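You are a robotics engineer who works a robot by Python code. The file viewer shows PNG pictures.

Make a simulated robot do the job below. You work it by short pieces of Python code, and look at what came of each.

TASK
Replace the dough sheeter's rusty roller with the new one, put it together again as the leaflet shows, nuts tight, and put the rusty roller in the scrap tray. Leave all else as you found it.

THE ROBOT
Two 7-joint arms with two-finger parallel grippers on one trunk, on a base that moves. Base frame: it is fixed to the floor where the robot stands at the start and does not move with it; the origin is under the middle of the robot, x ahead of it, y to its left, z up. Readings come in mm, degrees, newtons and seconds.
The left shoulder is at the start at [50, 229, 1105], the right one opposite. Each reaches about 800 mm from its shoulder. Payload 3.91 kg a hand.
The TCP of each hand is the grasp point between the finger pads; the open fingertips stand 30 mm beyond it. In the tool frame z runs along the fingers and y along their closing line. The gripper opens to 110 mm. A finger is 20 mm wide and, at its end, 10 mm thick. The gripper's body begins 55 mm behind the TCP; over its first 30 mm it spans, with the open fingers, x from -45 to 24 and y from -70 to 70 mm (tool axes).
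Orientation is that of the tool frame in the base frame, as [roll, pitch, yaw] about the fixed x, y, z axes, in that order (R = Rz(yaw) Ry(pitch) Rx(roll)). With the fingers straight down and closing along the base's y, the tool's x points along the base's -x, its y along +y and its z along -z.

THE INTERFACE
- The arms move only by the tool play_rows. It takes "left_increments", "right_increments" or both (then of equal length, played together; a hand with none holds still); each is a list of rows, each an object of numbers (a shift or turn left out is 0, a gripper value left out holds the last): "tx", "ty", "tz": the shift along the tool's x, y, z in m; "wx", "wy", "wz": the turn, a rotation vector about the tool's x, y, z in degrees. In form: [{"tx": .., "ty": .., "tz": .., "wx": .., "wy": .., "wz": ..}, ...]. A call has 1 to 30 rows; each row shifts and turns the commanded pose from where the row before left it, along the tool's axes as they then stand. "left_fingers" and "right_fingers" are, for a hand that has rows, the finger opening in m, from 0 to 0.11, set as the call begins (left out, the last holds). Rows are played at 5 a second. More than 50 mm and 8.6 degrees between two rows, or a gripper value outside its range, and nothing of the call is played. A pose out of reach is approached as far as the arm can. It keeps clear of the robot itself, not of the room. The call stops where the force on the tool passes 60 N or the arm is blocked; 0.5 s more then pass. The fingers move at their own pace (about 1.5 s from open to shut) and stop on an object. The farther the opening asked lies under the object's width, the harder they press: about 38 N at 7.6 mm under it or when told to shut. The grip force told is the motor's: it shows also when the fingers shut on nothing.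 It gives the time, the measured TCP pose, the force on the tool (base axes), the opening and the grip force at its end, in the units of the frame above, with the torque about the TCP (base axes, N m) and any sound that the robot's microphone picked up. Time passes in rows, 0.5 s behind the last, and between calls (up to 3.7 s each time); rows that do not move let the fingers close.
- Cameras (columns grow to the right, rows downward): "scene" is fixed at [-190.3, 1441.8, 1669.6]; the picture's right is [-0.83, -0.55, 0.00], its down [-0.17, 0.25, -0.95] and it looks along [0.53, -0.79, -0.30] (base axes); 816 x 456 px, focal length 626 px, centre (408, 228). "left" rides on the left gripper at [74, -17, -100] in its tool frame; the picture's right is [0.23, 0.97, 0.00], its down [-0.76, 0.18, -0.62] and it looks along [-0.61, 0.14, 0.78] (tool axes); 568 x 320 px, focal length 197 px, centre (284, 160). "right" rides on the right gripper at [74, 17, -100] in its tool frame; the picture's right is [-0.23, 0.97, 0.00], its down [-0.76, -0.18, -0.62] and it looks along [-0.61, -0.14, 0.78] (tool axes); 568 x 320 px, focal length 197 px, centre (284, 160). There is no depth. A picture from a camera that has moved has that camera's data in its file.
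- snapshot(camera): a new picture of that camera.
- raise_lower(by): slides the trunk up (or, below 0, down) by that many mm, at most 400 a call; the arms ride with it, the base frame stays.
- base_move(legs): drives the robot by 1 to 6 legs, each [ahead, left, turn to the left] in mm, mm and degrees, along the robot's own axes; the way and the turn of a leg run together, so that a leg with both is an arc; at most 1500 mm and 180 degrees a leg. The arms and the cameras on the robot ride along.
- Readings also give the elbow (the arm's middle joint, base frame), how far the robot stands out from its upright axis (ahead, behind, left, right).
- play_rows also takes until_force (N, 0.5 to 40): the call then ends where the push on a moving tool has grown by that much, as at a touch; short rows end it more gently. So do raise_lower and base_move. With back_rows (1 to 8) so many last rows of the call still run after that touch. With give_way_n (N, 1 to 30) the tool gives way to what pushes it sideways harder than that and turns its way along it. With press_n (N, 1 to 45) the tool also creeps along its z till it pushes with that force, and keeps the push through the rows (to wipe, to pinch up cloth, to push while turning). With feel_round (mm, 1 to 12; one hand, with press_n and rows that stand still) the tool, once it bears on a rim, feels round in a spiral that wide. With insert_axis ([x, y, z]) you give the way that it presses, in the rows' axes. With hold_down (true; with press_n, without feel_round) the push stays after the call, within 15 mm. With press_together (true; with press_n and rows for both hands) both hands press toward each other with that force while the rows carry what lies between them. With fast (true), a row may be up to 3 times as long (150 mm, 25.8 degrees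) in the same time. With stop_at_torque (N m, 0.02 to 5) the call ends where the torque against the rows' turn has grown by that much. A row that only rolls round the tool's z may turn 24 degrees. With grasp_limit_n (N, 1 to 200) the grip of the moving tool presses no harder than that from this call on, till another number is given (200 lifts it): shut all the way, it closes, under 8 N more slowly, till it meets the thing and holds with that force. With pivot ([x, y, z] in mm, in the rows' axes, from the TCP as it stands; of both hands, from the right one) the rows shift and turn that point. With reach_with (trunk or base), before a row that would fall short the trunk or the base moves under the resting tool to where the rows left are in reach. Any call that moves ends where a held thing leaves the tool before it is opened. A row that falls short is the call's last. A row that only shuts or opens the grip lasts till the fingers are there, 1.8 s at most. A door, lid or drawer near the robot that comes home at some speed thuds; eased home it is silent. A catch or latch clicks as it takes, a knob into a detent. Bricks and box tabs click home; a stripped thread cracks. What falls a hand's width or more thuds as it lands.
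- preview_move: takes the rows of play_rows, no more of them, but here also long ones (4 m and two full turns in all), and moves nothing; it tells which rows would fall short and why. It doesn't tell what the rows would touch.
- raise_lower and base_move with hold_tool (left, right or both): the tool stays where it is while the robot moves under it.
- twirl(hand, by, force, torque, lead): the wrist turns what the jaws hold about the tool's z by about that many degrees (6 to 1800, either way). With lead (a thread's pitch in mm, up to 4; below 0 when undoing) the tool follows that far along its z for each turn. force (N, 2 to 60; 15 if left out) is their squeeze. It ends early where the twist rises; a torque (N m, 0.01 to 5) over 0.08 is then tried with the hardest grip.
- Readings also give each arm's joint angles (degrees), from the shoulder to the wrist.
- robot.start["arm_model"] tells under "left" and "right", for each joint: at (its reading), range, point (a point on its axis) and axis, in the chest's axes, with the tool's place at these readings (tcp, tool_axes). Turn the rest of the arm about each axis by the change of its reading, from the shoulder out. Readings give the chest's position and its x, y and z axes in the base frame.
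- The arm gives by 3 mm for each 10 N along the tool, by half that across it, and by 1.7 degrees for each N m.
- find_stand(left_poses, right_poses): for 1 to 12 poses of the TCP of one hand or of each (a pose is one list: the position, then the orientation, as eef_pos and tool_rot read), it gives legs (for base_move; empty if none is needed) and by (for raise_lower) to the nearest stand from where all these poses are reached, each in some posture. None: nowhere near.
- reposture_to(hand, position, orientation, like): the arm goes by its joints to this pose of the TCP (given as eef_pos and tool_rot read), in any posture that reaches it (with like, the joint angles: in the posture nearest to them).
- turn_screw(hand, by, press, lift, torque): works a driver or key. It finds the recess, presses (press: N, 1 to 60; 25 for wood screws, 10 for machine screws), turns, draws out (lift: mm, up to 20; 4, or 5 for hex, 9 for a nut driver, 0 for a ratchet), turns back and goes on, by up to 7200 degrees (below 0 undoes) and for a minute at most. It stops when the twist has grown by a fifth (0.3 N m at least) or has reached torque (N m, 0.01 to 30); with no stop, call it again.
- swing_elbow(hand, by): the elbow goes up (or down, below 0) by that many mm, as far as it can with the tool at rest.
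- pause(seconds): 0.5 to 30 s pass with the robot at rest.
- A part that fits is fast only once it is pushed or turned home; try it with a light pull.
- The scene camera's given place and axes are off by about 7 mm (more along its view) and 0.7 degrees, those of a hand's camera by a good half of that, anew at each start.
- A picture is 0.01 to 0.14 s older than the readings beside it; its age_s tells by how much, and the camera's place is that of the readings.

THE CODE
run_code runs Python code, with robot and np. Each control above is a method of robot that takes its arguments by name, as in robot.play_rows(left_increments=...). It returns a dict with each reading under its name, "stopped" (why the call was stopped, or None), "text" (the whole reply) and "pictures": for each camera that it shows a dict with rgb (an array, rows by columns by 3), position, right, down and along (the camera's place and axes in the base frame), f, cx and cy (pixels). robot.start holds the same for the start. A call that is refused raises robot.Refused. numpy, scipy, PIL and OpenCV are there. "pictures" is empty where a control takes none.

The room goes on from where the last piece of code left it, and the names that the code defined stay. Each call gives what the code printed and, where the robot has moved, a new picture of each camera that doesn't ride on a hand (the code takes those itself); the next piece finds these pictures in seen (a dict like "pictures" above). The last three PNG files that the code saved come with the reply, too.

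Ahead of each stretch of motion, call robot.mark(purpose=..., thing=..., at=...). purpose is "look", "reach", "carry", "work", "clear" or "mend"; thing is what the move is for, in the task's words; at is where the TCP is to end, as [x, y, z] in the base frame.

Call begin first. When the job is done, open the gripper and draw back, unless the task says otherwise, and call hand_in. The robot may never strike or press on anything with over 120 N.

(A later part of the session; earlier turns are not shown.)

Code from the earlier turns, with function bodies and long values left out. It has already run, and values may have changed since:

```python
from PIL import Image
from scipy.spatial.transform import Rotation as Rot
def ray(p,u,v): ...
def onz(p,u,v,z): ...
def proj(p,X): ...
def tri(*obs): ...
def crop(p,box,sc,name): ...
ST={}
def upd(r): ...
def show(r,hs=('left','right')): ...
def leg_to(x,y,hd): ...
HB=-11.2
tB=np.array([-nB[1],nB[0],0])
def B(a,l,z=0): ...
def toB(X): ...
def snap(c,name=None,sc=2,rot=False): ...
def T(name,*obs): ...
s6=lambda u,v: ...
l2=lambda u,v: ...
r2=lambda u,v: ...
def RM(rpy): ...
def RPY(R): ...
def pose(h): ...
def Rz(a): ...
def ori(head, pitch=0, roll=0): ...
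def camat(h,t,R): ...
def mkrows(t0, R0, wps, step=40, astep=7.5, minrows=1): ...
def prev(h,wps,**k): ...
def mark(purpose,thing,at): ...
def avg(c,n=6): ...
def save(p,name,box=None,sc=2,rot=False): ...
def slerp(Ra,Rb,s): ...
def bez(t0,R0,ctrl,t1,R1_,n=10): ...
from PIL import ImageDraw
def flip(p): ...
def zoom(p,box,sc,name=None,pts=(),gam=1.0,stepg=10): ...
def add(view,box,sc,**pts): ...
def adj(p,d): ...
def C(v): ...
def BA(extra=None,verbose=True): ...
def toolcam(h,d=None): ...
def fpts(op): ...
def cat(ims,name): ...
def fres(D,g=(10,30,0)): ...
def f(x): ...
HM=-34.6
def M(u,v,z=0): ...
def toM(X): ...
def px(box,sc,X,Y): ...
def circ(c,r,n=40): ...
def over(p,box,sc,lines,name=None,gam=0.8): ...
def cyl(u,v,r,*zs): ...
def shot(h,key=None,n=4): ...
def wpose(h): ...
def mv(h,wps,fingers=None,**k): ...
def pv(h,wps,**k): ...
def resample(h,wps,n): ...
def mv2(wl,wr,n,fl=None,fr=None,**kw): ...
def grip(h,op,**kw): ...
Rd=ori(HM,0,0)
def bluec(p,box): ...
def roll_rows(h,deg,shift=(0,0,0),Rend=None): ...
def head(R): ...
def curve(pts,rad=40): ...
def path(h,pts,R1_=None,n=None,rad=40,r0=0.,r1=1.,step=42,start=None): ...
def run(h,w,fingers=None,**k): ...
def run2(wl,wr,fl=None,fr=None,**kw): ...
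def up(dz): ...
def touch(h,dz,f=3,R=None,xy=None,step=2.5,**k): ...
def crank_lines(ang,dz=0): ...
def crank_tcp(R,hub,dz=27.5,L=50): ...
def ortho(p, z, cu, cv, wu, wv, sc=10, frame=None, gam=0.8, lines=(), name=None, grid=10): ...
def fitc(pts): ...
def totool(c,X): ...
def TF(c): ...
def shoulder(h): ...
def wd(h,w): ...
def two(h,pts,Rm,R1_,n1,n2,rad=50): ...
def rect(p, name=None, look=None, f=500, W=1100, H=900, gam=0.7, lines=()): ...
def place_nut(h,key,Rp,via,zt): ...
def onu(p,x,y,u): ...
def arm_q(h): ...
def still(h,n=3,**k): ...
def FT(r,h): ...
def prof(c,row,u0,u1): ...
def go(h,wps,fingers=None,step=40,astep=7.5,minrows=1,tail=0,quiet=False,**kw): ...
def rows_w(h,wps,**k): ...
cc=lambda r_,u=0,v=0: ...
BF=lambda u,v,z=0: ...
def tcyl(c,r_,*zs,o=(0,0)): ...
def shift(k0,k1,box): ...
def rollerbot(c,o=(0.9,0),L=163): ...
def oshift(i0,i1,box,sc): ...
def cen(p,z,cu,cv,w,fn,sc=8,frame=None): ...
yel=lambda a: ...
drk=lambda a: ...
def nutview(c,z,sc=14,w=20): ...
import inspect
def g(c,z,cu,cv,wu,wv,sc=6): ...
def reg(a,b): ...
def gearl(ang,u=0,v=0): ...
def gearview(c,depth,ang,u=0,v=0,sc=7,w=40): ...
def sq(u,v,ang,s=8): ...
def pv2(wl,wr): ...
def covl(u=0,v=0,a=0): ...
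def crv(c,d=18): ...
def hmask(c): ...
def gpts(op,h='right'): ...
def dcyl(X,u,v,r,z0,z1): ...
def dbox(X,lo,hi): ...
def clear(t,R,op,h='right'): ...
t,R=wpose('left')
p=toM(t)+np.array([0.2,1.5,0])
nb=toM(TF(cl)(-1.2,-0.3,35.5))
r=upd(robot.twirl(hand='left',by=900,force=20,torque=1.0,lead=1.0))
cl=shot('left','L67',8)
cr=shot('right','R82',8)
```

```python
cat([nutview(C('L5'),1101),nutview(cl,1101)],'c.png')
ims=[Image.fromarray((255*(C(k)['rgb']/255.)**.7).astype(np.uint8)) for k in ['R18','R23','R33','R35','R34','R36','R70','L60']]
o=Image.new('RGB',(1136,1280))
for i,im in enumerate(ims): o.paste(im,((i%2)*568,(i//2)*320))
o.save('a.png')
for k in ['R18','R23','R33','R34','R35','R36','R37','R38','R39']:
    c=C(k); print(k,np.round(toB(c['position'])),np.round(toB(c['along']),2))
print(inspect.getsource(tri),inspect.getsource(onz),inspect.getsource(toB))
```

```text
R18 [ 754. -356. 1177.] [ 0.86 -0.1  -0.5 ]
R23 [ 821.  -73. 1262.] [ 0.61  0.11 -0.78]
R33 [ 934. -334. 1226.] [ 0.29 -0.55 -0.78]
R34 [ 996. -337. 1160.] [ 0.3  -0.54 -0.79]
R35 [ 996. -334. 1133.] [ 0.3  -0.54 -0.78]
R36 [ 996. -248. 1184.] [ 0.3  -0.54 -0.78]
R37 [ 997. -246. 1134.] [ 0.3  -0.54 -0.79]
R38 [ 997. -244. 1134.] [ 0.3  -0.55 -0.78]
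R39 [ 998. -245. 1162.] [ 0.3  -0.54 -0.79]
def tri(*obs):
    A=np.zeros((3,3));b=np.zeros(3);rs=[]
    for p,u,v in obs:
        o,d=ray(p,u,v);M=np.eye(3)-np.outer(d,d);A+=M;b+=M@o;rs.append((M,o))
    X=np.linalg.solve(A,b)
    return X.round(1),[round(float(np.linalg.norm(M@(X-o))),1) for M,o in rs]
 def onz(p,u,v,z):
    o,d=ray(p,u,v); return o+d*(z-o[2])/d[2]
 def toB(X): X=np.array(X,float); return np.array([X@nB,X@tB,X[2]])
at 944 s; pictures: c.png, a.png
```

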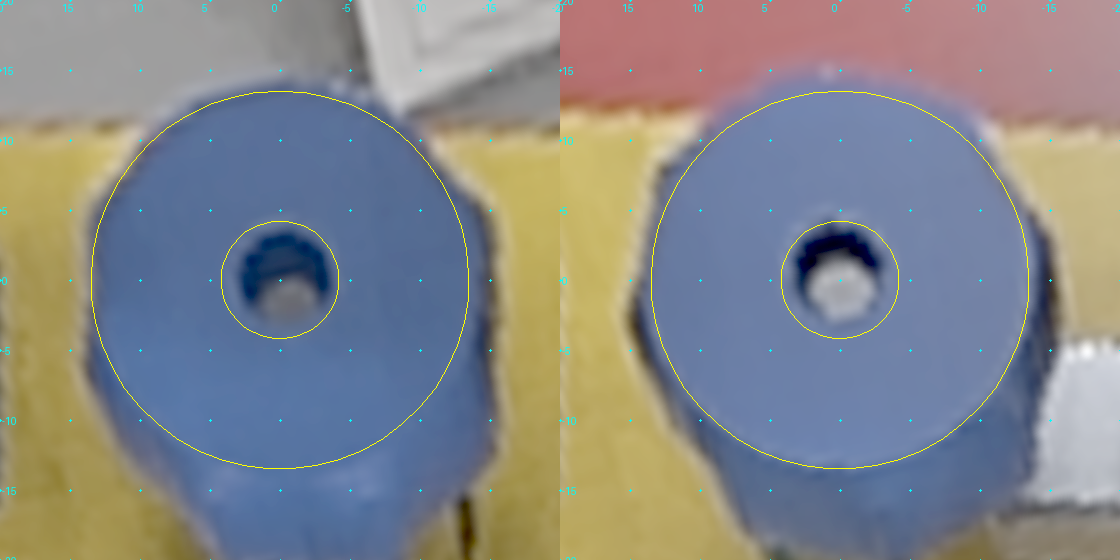

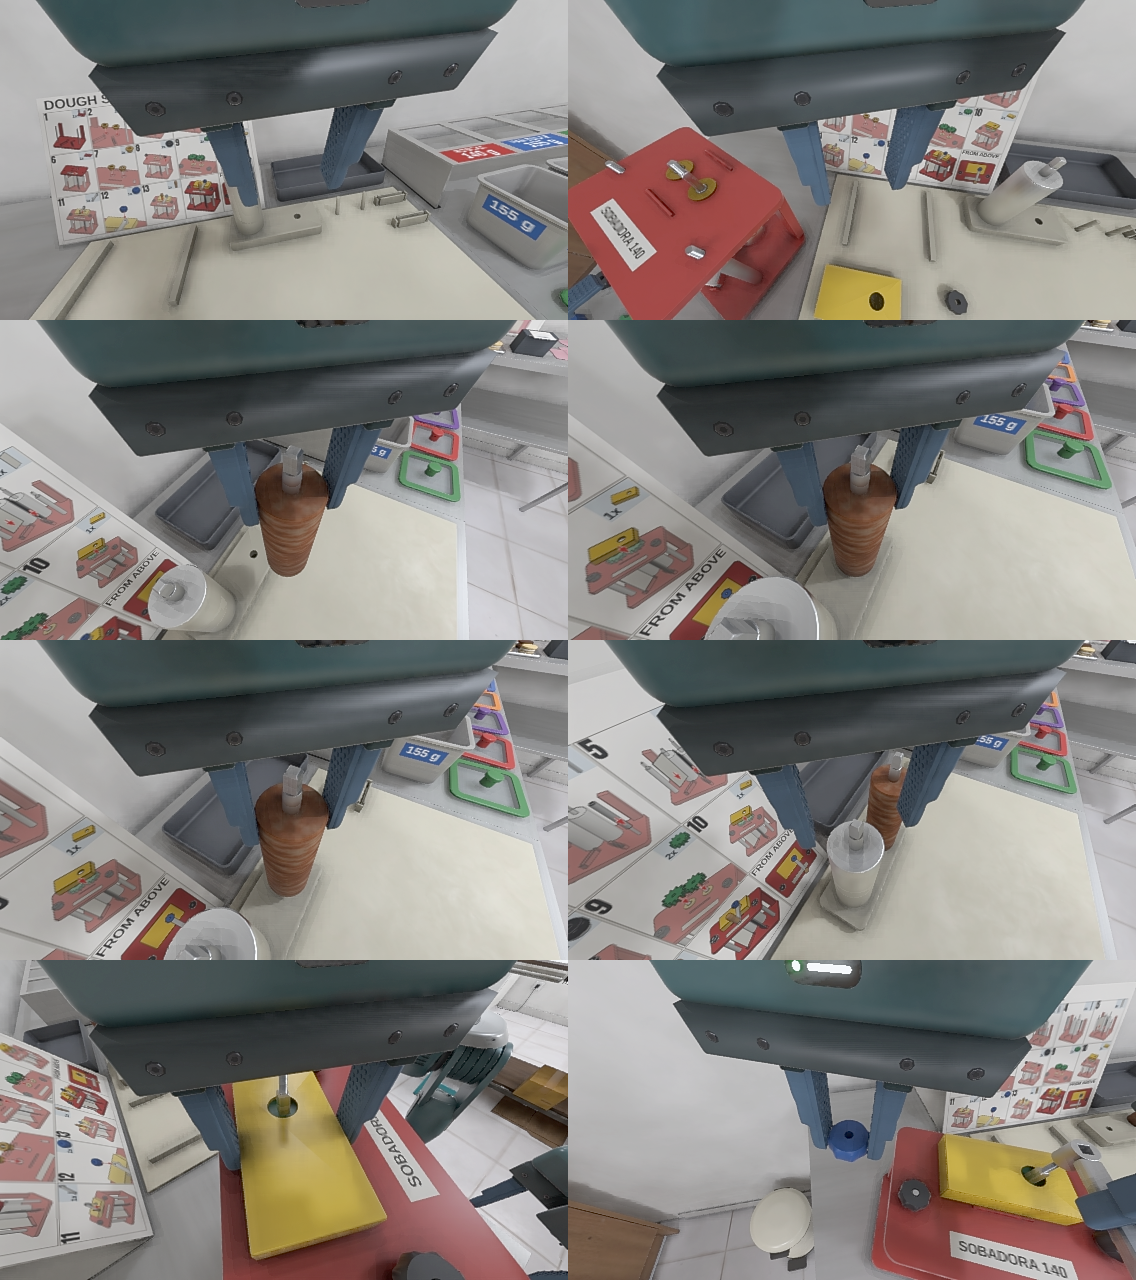

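```python
for k in ['R2','R3','R4','R5','R6']:
    c=C(k); print(k,np.round(toM(c['position'])), np.round(toM(c['tcp'])) if 'tcp' in c else '')
ims=[]
for k in ['R4','R5','R82']:
    ims.append(rect(C(k),look=M(20,-27,1085),f=1100,W=520,H=520,gam=.8,lines=cyl(45.2,-26.8,15,1101,1088)+cyl(45.2,-26.8,10,1081.5,1066.5))['im'])
cat(ims,'a.png')
```

```text
R2 [ 196. -254. 1125.] 
R3 [  43. -327. 1130.] 
R4 [-226. -123. 1082.] 
R5 [-176.  -91. 1059.] [ -74.  -38. 1105.]
R6 [-176.  -89. 1060.] [ -73.  -37. 1106.]
at 944 s; pictures: a.png
```

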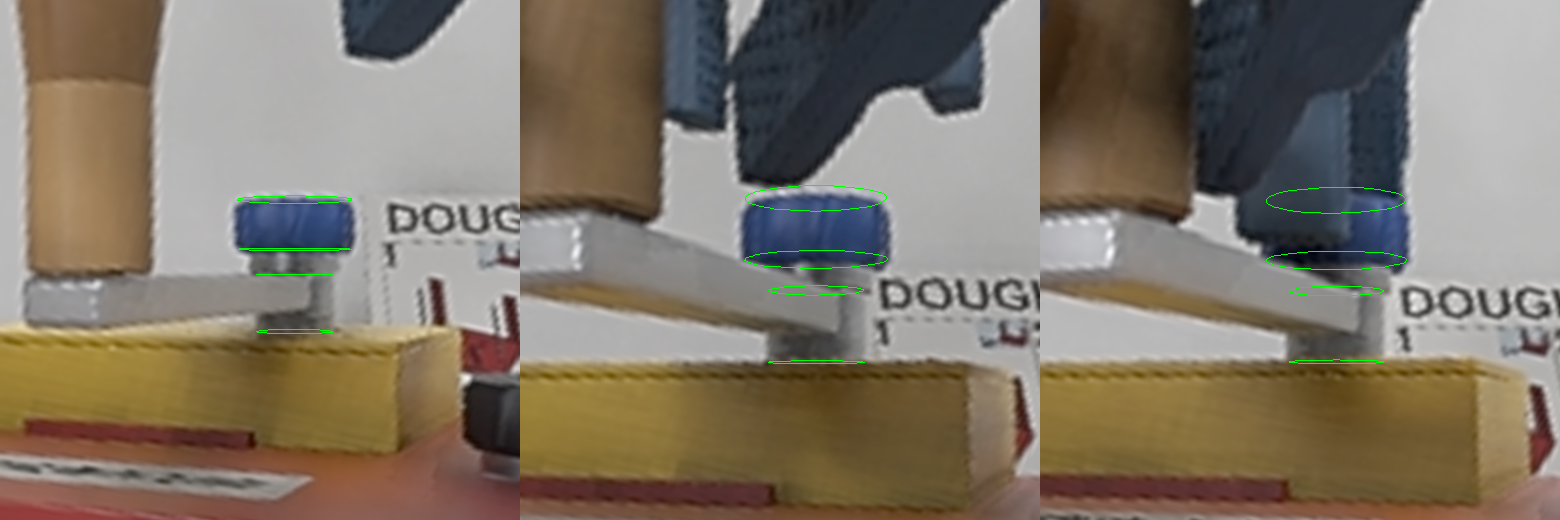

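```python
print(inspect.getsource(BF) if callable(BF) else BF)
def bo(k,z,name=None,ca=1180,cl_=-520,wa=130,wl_=210,sc=2.5,lines=()):
    return ortho(C(k),z,ca,cl_,wa,wl_,sc=sc if isinstance(sc,int) else 2,frame=B,gam=.55,grid=20,lines=lines,name=name)
ims=[bo(k,895) for k in ['R18','R23','R33','R34']]
o=Image.new('RGB',(1680,1040))
for i,im in enumerate(ims): o.paste(im,((i%2)*840,(i//2)*520))
o.save('a.png')
```

```text
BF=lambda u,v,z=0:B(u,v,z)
at 944 s; pictures: a.png
```

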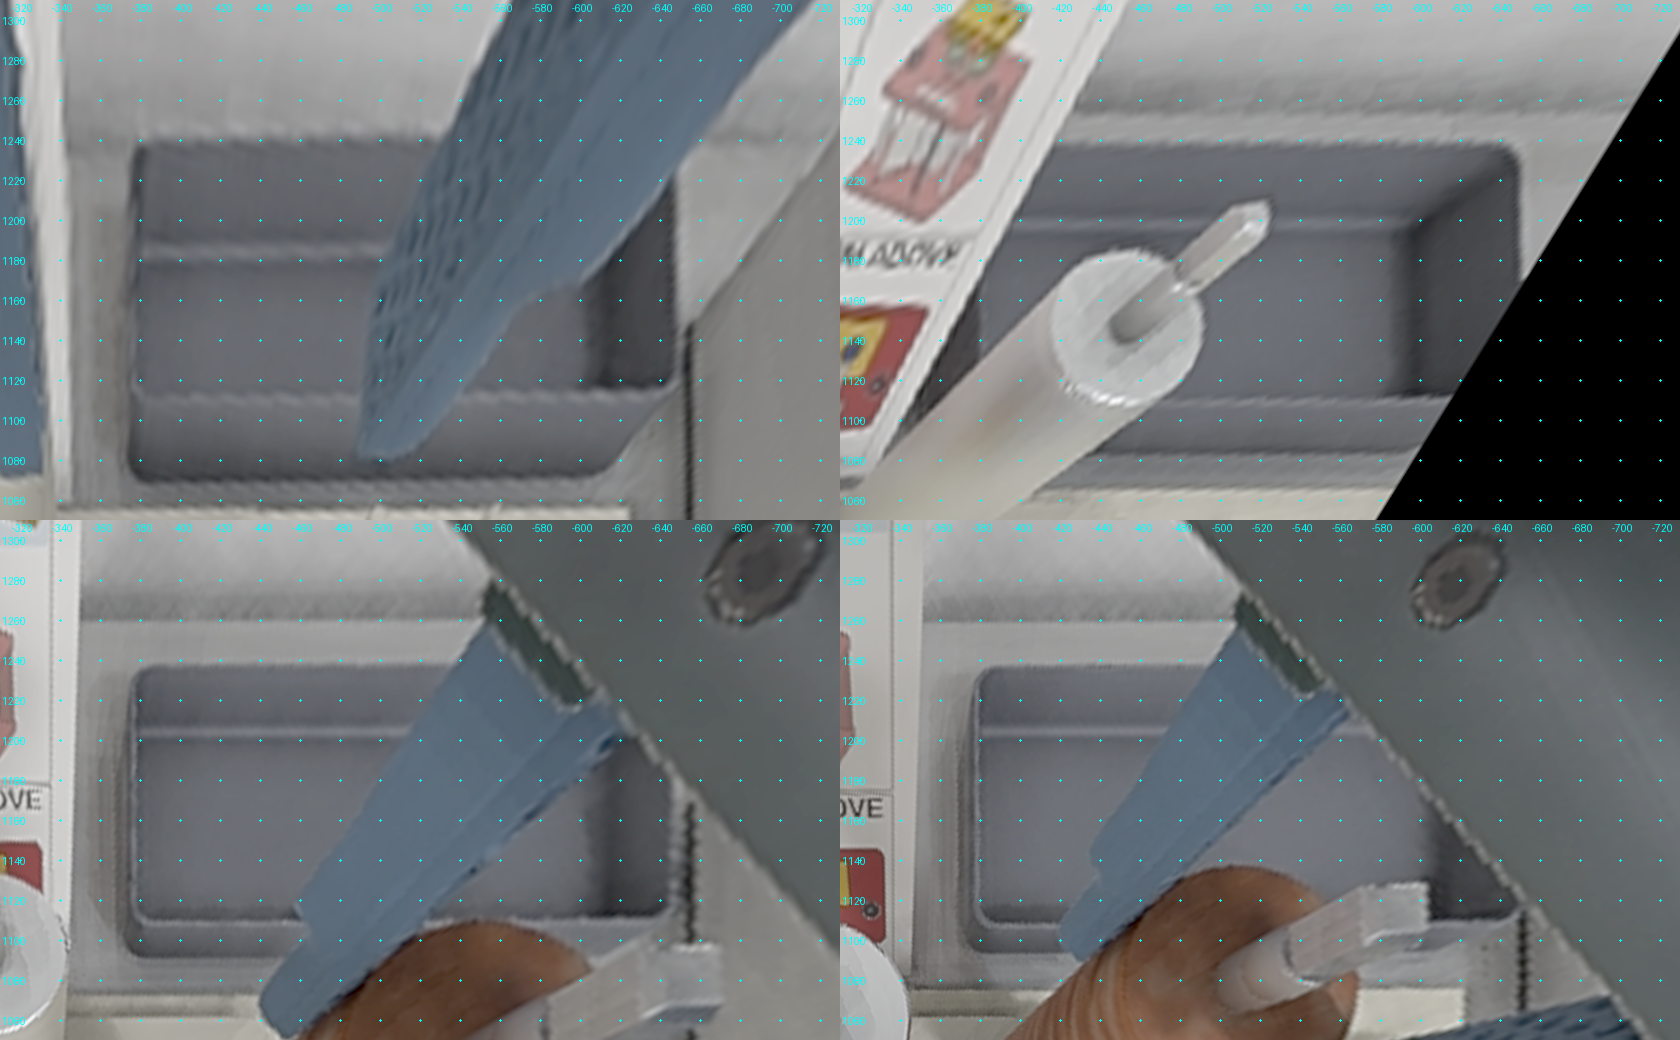

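```python
print(robot.start['stands out'],ST['stands out'],toB(list(ST['robot x, y, heading'][:2])+[0]))
sc=avg('scene',4)
L=[]
for l in (44,-210,-470): L.append(circ(B(374,l,0),295))
L.append([B(690,395,862),B(690,-1400,862)]);L.append([B(690,395,0),B(690,-1400,0)])
over(sc,(300,100,816,456),2,L,'a.png',gam=.7)
ims=[]
for k in ['R58','R63','R72','R67']:
    c=C(k); im=Image.fromarray((255*(c['rgb']/255.)**.8).astype(np.uint8)); d=ImageDraw.Draw(im)
    for ln in L[:3]:
        P=np.array(ln); ok=(P-c['position'])@c['along']>100
        q=proj(c,P)
        for i in range(len(P)-1):
            if ok[i] and ok[i+1]: d.line([tuple(q[i]),tuple(q[i+1])],fill=(0,255,0))
    ims.append(im)
o=Image.new('RGB',(1136,640))
for i,im in enumerate(ims): o.paste(im,((i%2)*568,(i//2)*320))
o.resize((1704,960),Image.BICUBIC).save('b.png')
cat([zoom(C('R18'),(360,80,568,290),3,gam=.7,stepg=20),zoom(C('R34'),(350,50,568,200),3,gam=.7,stepg=20)],'c.png')
```

```text
[360.0, 295.0, 505.0, 492.0] [598.0, 295.0, 295.0, 295.0] [377.24  44.01   0.  ]
at 944 s; pictures: a.png, b.png, c.png
```

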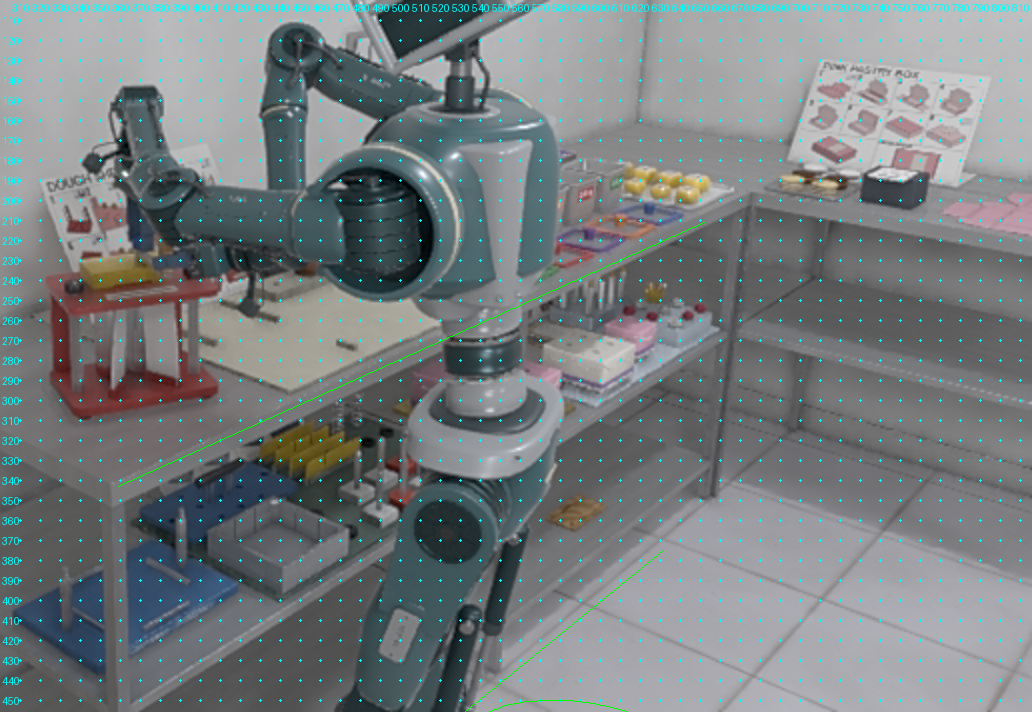

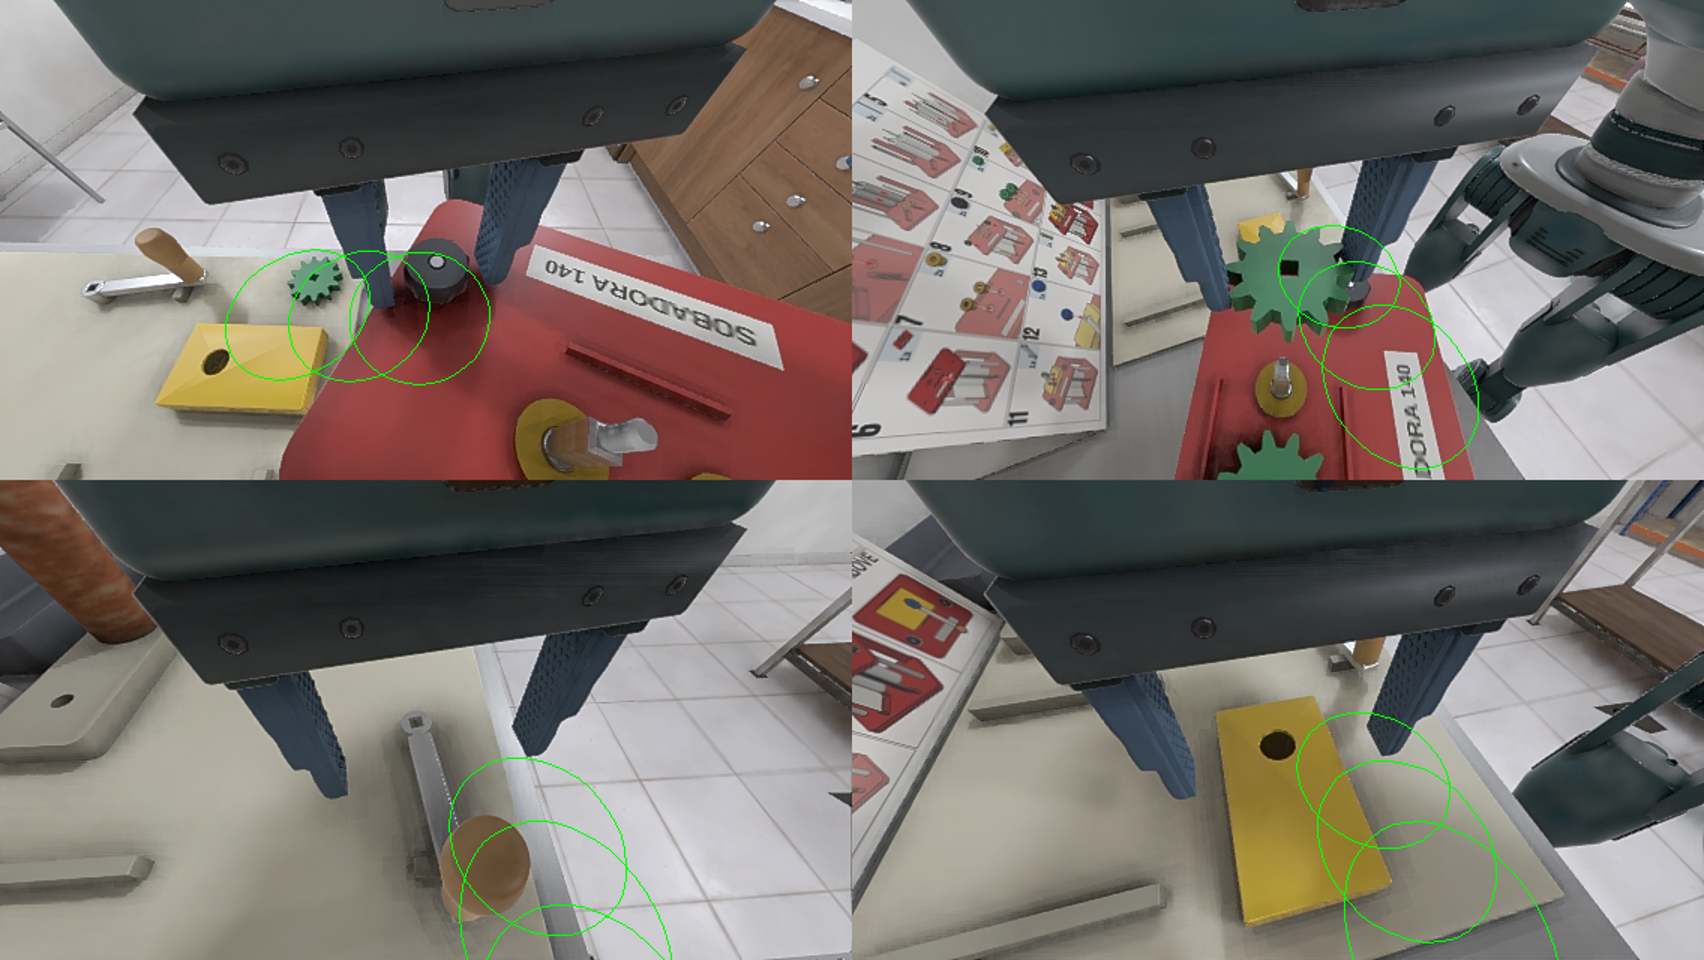

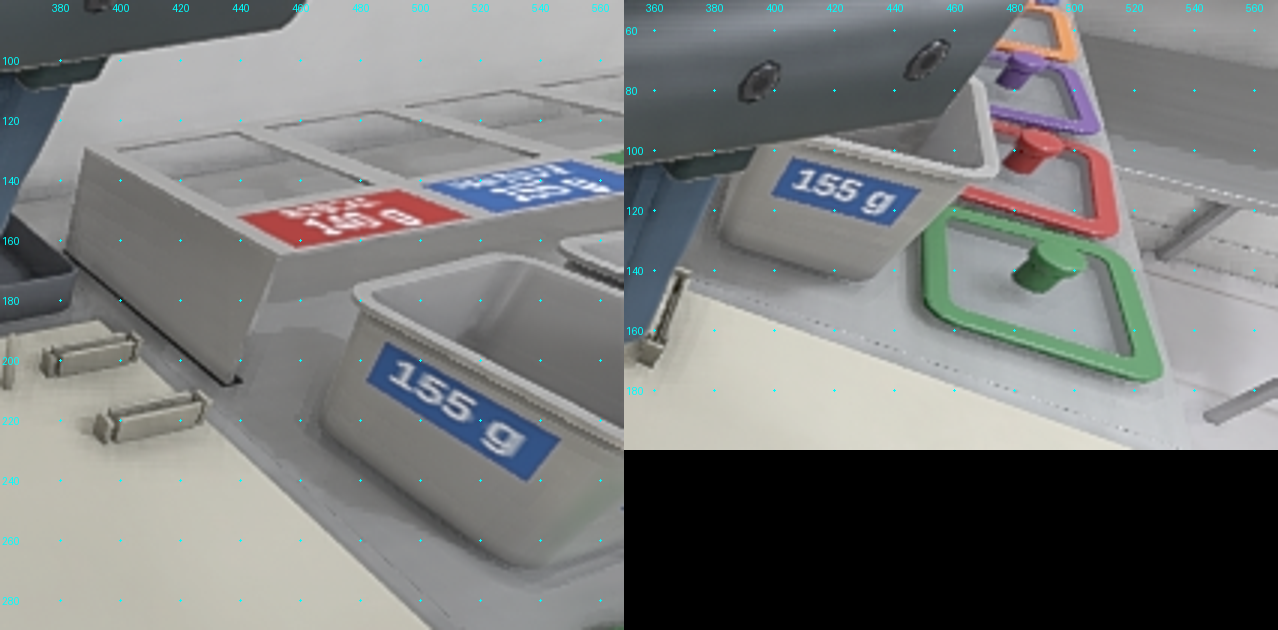

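```python
c=C('R18')
def onl(c,u,v,l):
    o,d=ray(c,u,v); return o+d*(l-o@tB)/(d@tB)
b0=toB(onz(c,438,208,862)); b1=toB(onz(c,382,164,862)); print(b0,b1)
print(toB(onl(c,452,165,b0[1])),toB(onl(c,388,130,b0[1])))
t0=toB(onz(c,468,222,862)); t1=toB(onz(c,535,268,862)); print(t0,t1, toB(onl(c,478,178,t0[1]+10)))
print('tub',toB(tri((c,478,178),(C('R34'),396,99))[0]))
# leaflet's right edge
print([np.round(toB(onl(C('R23'),u,v,-336))) for u,v in [(428,188),(452,130),(466,92)]])
print(ST['left_elbow'],ST['right_elbow'],toB(shoulder('left')),toB(shoulder('right')))
```

```text
[1005.87 -697.78  862.  ] [1190.62 -690.21  862.  ]
[1012.53 -697.78  962.93] [1203.5  -697.78  960.23]
[ 961.93 -720.11  862.  ] [ 868.23 -730.8   862.  ] [ 973.61 -710.11  957.88]
tub [ 968.16 -698.76  957.7 ]
[array([1086., -336.,  899.]), array([1148., -336., 1008.]), array([1186., -336., 1064.])]
[706.9, 157.1, 1230.7] [725.1, -172.6, 1378.7] [ 354.26  276.77 1262.29] [ 488.23 -161.21 1262.33]
at 944 s; pictures: none, as the robot has not moved
```

```python
S1=(374,-470,62)
def base_of(S): p=B(S[0],S[1],0); return p,HB+S[2]
def emu(t,R,S=S1):
    x0,y0,h0=ST['robot x, y, heading']; p1,h1=base_of(S); Q=Rz(h0-h1)
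    return np.array([x0,y0,0])+Q@(t-p1),Q@R
P_=58; D_=17
Rg=ori(HB-5,P_); cR=B(1028.5,-405.3,959)
tg=cR-D_*Rg[:,2]; tpre=tg-85*Rg[:,2]
Rf=Rot.from_rotvec(np.radians(-8)*tB).as_matrix()@ori(HB-90,P_-90)
rax=Rg.T@np.array([0,0,1.]); print('final axis',toB(Rf@rax),'tool z',toB(Rf[:,2]))
cF=B(1166,-505,889); tf=cF-D_*Rf[:,2]
print(np.degrees(Rot.from_matrix(Rg.T@Rf).magnitude()))
tT,RT=emu(tpre,Rg); print('travel',toB(tT),head(RT)-HB)
t0,R0=wpose('right'); back=t0-58*R0[:,2]
def keyed(keys,ns):
    out=[]
    c=curve([k[0] for k in keys],35); cs=np.r_[0,np.cumsum(np.linalg.norm(np.diff(c,axis=0),axis=1))]
    sk=[cs[np.argmin(np.linalg.norm(c-k[0],axis=1))] for k in keys]; sk[0]=0; sk[-1]=cs[-1]
    w=np.ones(ns); w[0]=w[-1]=.55
    for s in np.cumsum(w)/w.sum()*cs[-1]:
        i=min(int(np.searchsorted(sk,s,side='right'))-1,len(keys)-2); f=float(np.clip((s-sk[i])/(sk[i+1]-sk[i]),0,1))
        out.append((np.array([np.interp(s,cs,c[:,k]) for k in range(3)]),slerp(keys[i][1],keys[i+1][1],f)))
    return out
wr=keyed([(t0,R0),(back,R0),(B(770,60,1150),ori(HB+5,60)),(B(860,-50,1115),ori(HB-10,54)),(B(875,-190,1045),ori(HB-32,56)),(tT,RT)],16)
for t,R in wr[:9]: print(np.round(toB(t)),clear(t,R,44))
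print(wd('right',wr))
w2=path('right',[tg],Rg,n=3,start=(tpre,Rg))
w3=keyed([(tg,Rg),(tg+up(55),Rg),(B(1090,-465,1030),slerp(Rg,Rf,.6)),(tf+up(75),Rf),(tf,Rf)],18)
E=lambda w:[emu(t,R) for t,R in w]
print(wd('right',E(w2+w3)))
pv('right',wr,step=49.5,astep=8.5)
pv('right',wr[1::3]+[wr[-1]]+E(w2)[-1:]+E(w3),step=400,astep=60)
```

```text
final axis [-0. -1. -0.] tool z [ 0.12  0.53 -0.84]
112.80055230851633
travel [ 830.19 -306.78 1013.05] -50.000000000000014
[ 775.  165. 1108.] [9, 12, 18, 48, 54, 64]
[ 749.  144. 1121.] [23, 29, 40, 60, 67, 89]
[ 755.  109. 1133.] [27, 36, 49, 70, 67, 96]
[ 767.   74. 1144.] [52, 60, 74, 78, 73, 96]
[ 786.   41. 1144.] [82, 90, 94, 77, 63, 89]
[ 809.   12. 1135.] [86, 101, 108, 72, 59, 90]
[ 833.  -17. 1126.] [102, 109, 121, 72, 73, 103]
[ 853.  -47. 1115.] [125, 131, 131, 79, 83, 116]
[ 863.  -80. 1100.] [147, 154, 146, 94, 88, 126]
[316, 286, 261, 245, 238, 240, 248, 257, 260, 263, 269, 276, 278, 277, 279, 281]
[304, 328, 352, 347, 338, 332, 337, 352, 373, 397, 425, 450, 474, 498, 522, 545, 562, 570, 575, 581, 584]
16 rows: every row is in reach
25 rows: every row is in reach
at 944 s; pictures: scene
```

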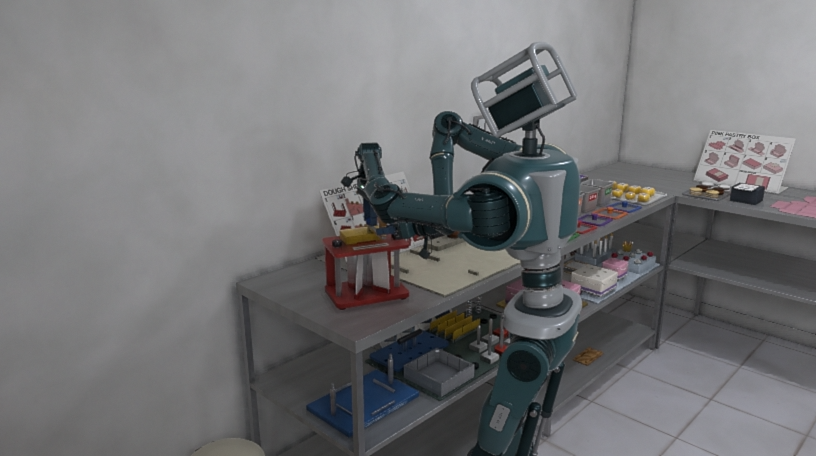

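```python
tl0,Rl0=wpose('left'); pl=toM(tl0)
wl=path('left',[M(pl[0],pl[1],1168),M(10,110,1180),M(-120,150,1170)],ori(HM-35),rad=45,r0=.2,n=14)
print([np.round(toM(t)) for t,R in wl],wd('left',wl),toB(wl[-1][0]))
print([min(clear(t,R,47,'left')) for t,R in wl])
mark('clear','crank handle and blue nut',back)
r=grip('right',44)
t0,R0=wpose('right'); back=t0-58*R0[:,2]
wr=keyed([(t0,R0),(back,R0),(B(775,60,1150),ori(HB+5,60)),(B(862,-50,1115),ori(HB-10,54)),(B(875,-190,1045),ori(HB-32,56)),(tT,RT)],16)
if pv2(wl,wr):
    r=run2(wl,wr)
    cl=shot('left','L68',8); cr=shot('right','R83',6)
    print(toB(cl['tcp']),toB(cr['tcp']),r['right_elbow'],r['stands out'])
    Image.fromarray(cl['rgb']).resize((1136,640),Image.BICUBIC).save('a.png')
    Image.fromarray(cr['rgb']).resize((1136,640),Image.BICUBIC).save('b.png')
```

```text
[array([  43.,  -26., 1133.]), array([  42.,  -23., 1155.]), array([  38.,   -4., 1168.]), array([  32.,   18., 1172.]), array([  27.,   41., 1174.]), array([  21.,   63., 1176.]), array([  14.,   85., 1178.]), array([   0.,  104., 1178.]), array([ -19.,  118., 1178.]), array([ -41.,  126., 1176.]), array([ -63.,  133., 1174.]), array([ -85.,  139., 1173.]), array([-108.,  146., 1171.]), array([-120.,  150., 1170.])] [575, 577, 578, 579, 580, 581, 582, 577, 565, 549, 532, 516, 501, 492] [ 829.82  362.25 1170.  ]
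[20, 43, 48, 52, 61, 74, 82, 88, 96, 99, 102, 105, 109, 114]
stopped: None | clock 945.0
right [813.0, 12.1, 1102.8] [-179.8, 74.9, -175.8] F [0.5, -1.0, 0.3] T [-0.04, 0.0, 0.0] open 43.9 grip 0.1 q [114.8, -7.0, -131.1, 121.9, -145.1, 97.0, -34.4]
every row is in reach
stopped: None | clock 948.6
left [885.7, 195.2, 1169.2] [180.0, 0.1, 110.4] F [-0.4, -0.1, 0.5] T [-0.02, -0.04, 0.04] open 47.2 grip 0.0 q [92.6, 32.1, -76.7, 80.3, 89.9, -104.7, -26.8]
right [751.8, -459.3, 1015.0] [-179.5, 58.3, 118.9] F [-0.9, 0.6, -0.3] T [0.0, -0.01, 0.01] open 43.9 grip 0.1 q [89.8, 81.4, -126.6, 133.2, -162.3, 102.4, -48.9]
[ 830.65  362.35 1168.01] [ 825.69 -306.33 1013.62] [540.9, -547.4, 1254.2] [590.0, 295.0, 447.0, 599.0]
at 949 s; pictures: scene, a.png, b.png
```

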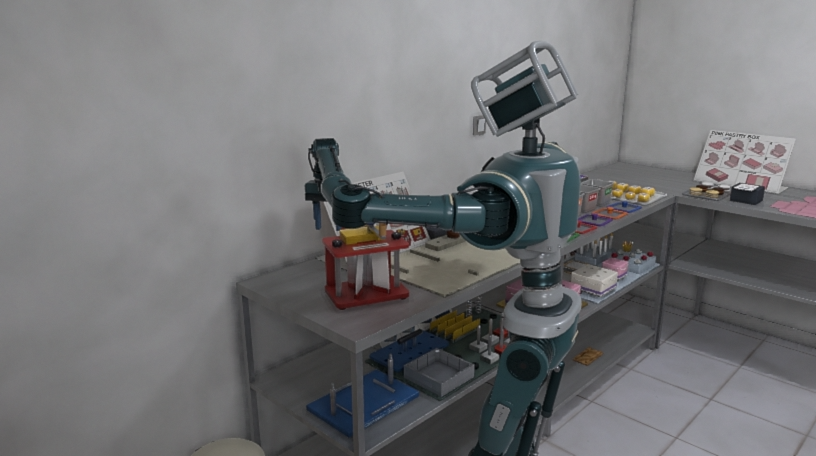

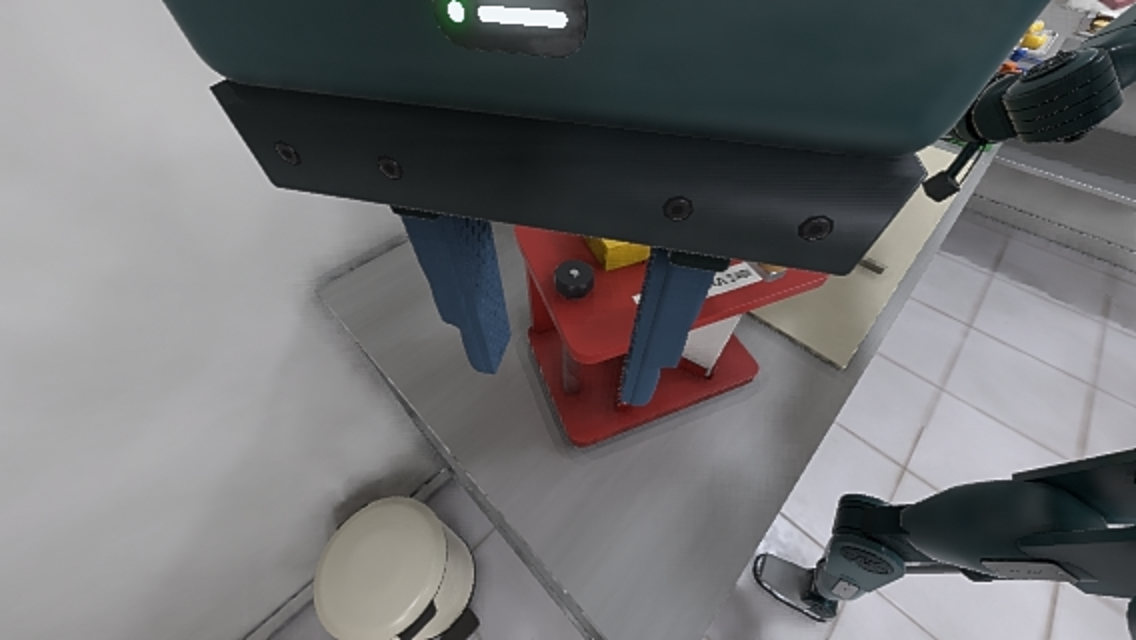

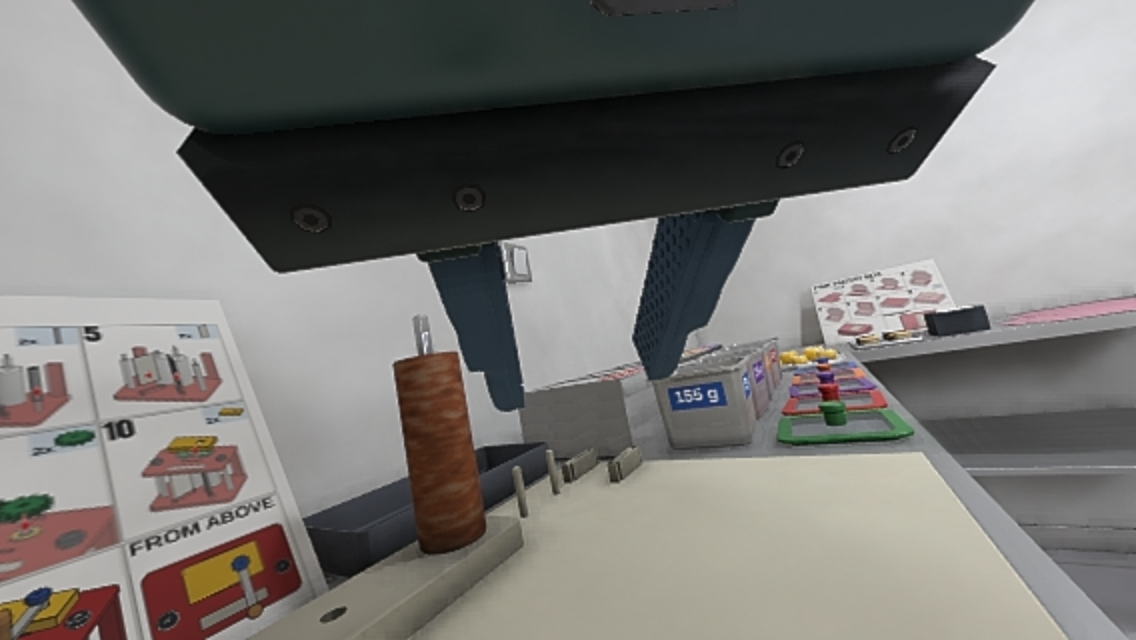

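```python
p1,h1=base_of(S1); leg=leg_to(p1[0],p1[1],h1); print(leg)
mark('reach','rusty roller',tpre)
r=upd(robot.base_move(legs=[leg])); show(r); print(r['robot x, y, heading'],toB(list(r['robot x, y, heading'][:2])+[0]),r.get('heard') if 'heard' in r else '')
cr=shot('right','R84',8); cl=shot('left','L69',4)
print(toB(cr['tcp']),head(cr['R'])-HB,toB(shoulder('right')))
def rl(a,l): return [circ(B(a,l,z),24.3) for z in(888,1028)]+[circ(B(a,l,1060),4)]
over(cr,(130,100,450,320),4,rl(1028.5,-405.3)+[[B(1108.5,-376,898),B(1235,-376,898),B(1235,-646,898),B(1108.5,-646,898),B(1108.5,-376,898)]],'a.png')
```

```text
[-338.0701995638092, -404.8912505199401, 45.0]
stopped: None | clock 952.6
left [472.4, -16.2, 1168.6] [180.0, 0.2, 155.7] F [-0.4, 0.8, -0.1] T [-0.01, -0.02, 0.0] open 47.2 grip 0.1 q [92.7, 32.1, -76.7, 80.3, 89.9, -104.7, -26.9]
right [842.2, -574.6, 1014.2] [-179.6, 58.2, 164.1] F [-0.3, -1.2, -0.1] T [0.01, -0.01, -0.01] open 43.9 grip 0.1 q [89.9, 81.3, -126.6, 133.2, -162.1, 102.5, -48.9]
[273.8, -541.7, 51.1] [ 373.8 -478.2    0. ] 
[ 937.57 -400.82 1012.97] -4.509159884908504 [ 597.83 -537.08 1265.19]
at 953 s; pictures: scene, a.png
```

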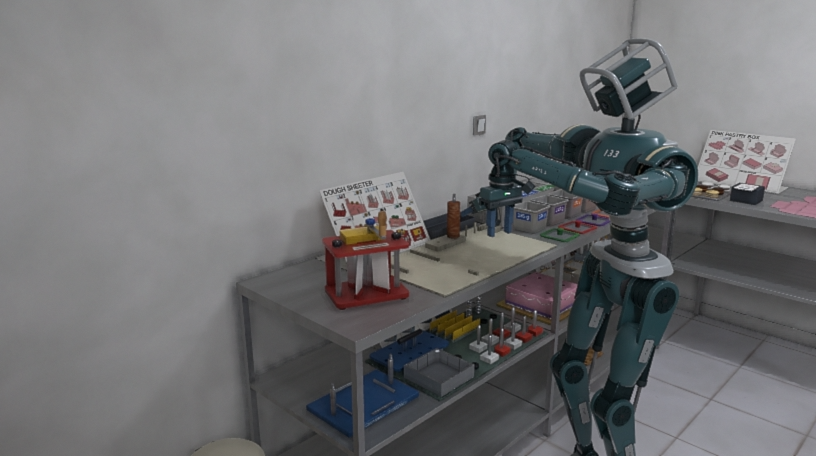

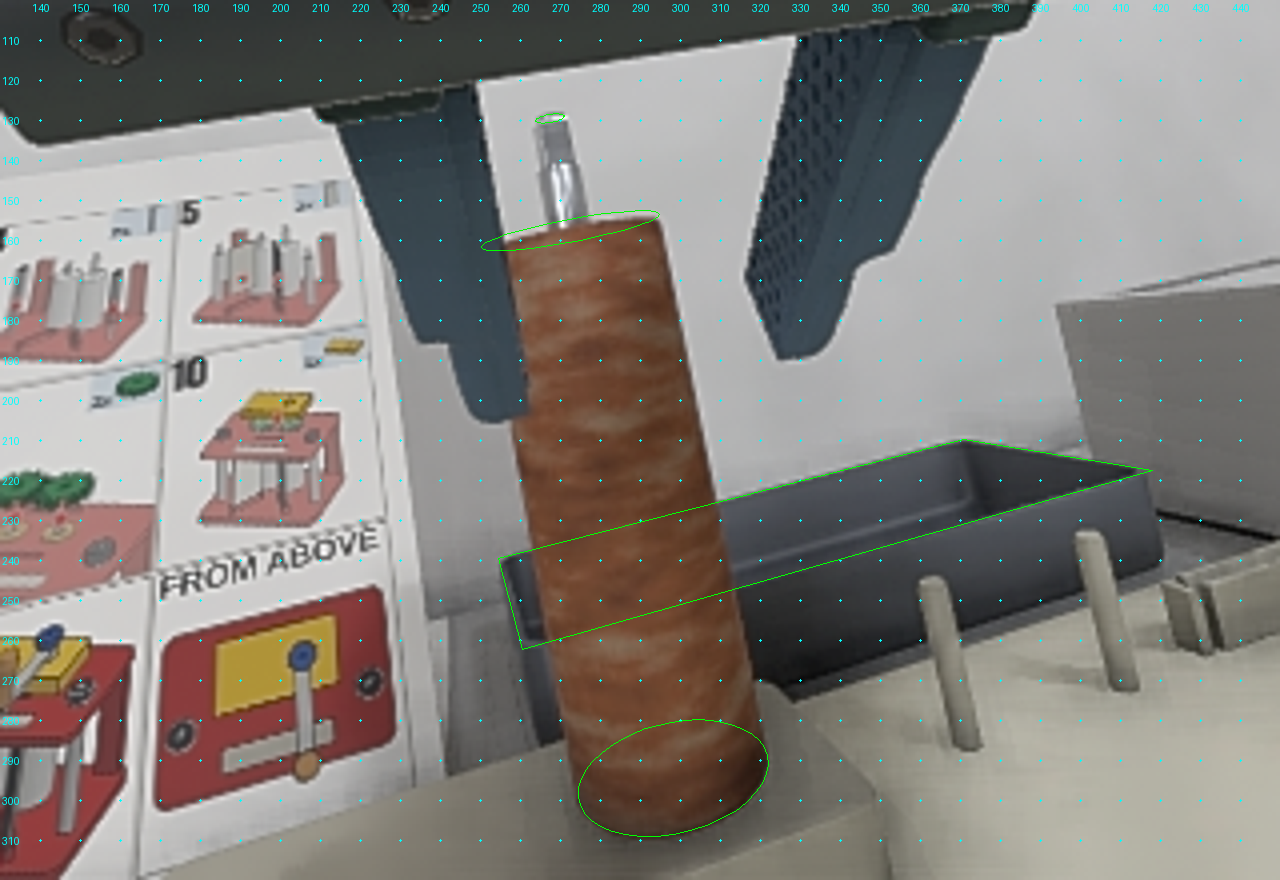

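```python
w2=path('right',[tg],Rg,n=6)
print(wd('right',w2+w3))
r=pv('right',w2+w3,step=49.5,astep=8.5)
if 'every row is in reach' in r['text']:
    mark('reach','rusty roller',tg)
    r=run('right',w2,76)
    cr=shot('right','R85',6)
    print(toB(cr['tcp']),cr['R'].T@(cR-cr['tcp']))
    over(cr,(130,60,450,320),3,rl(1028.5,-405.3),'a.png')
```

```text
[286, 301, 315, 330, 346, 354, 349, 339, 333, 338, 353, 373, 398, 426, 450, 474, 498, 522, 545, 562, 570, 576, 581, 585]
30 rows: every row is in reach
stopped: None | clock 954.3
right [916.0, -591.6, 967.1] [-179.6, 58.2, 164.1] F [-0.1, -1.1, -0.1] T [0.0, 0.02, 0.0] open 76.2 grip 0.0 q [94.6, 80.0, -137.0, 116.3, -164.2, 85.1, -48.3]
  err [-0.69  1.04 -2.14] [-0.26 -0.13 -0.04]
[1013.79 -402.51  968.53] [ 0.24 -1.44 17.69]
at 954 s; pictures: scene, a.png
```

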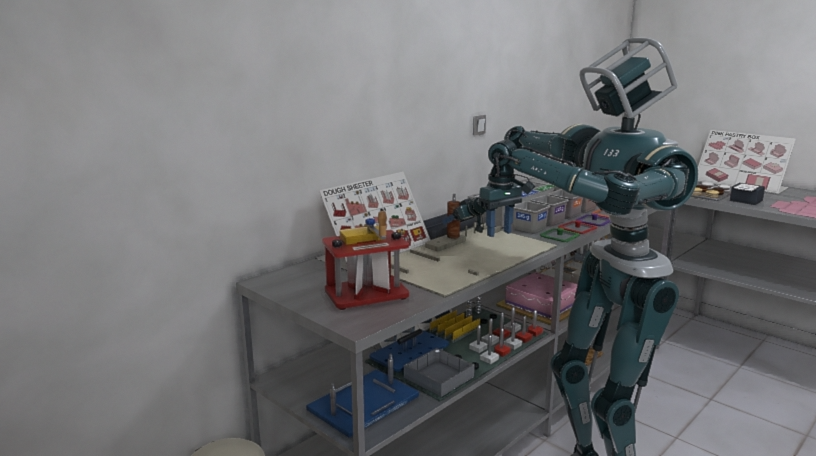

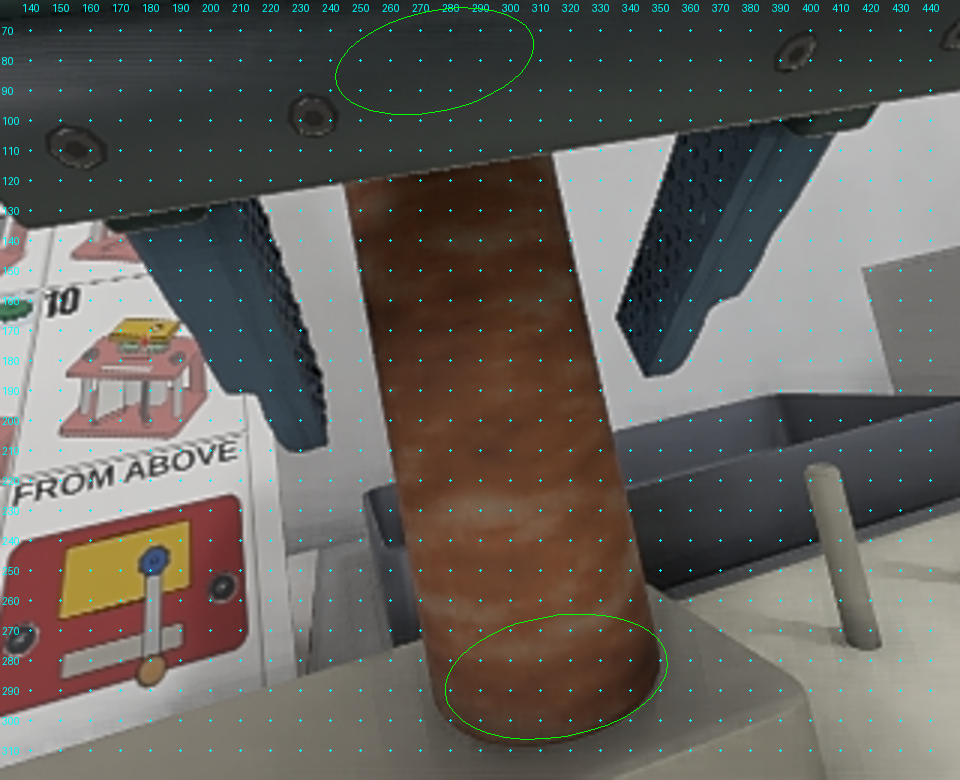

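```python
r=grip('right',0,grasp_limit_n=60)
cr=shot('right','R86',4)
t0,R0=wpose('right')
mark('carry','rusty roller',tf)
r=mv('right',[(t0+up(8),R0),(t0+up(24),R0),(t0+up(45),R0)],step=25)
cr2=shot('right','R87',6)
cat([zoom(C(k),(200,100,420,320),2,gam=.7,stepg=20) for k in ['R86','R87']],'a.png')
print(toB(cr2['tcp']))
```

```text
stopped: None | clock 955.4
right [915.9, -591.5, 967.1] [-179.8, 58.1, 163.8] F [0.8, 0.9, -0.6] T [-0.04, 0.07, -0.03] open 49.2 grip 38.1 q [94.5, 80.2, -136.8, 116.4, -164.3, 84.9, -48.4]
stopped: None | clock 956.5
right [916.5, -591.7, 1014.5] [-179.9, 57.7, 163.7] F [0.4, -0.1, -7.5] T [0.06, 0.13, 0.01] open 49.2 grip 37.7 q [100.9, 87.3, -132.5, 122.2, -162.2, 88.3, -59.3]
  err [ 0.6 -0.2  2.4] [ 0.16  0.37 -0.02]
[1014.63 -404.48 1014.38]
at 956 s; pictures: scene, a.png
```

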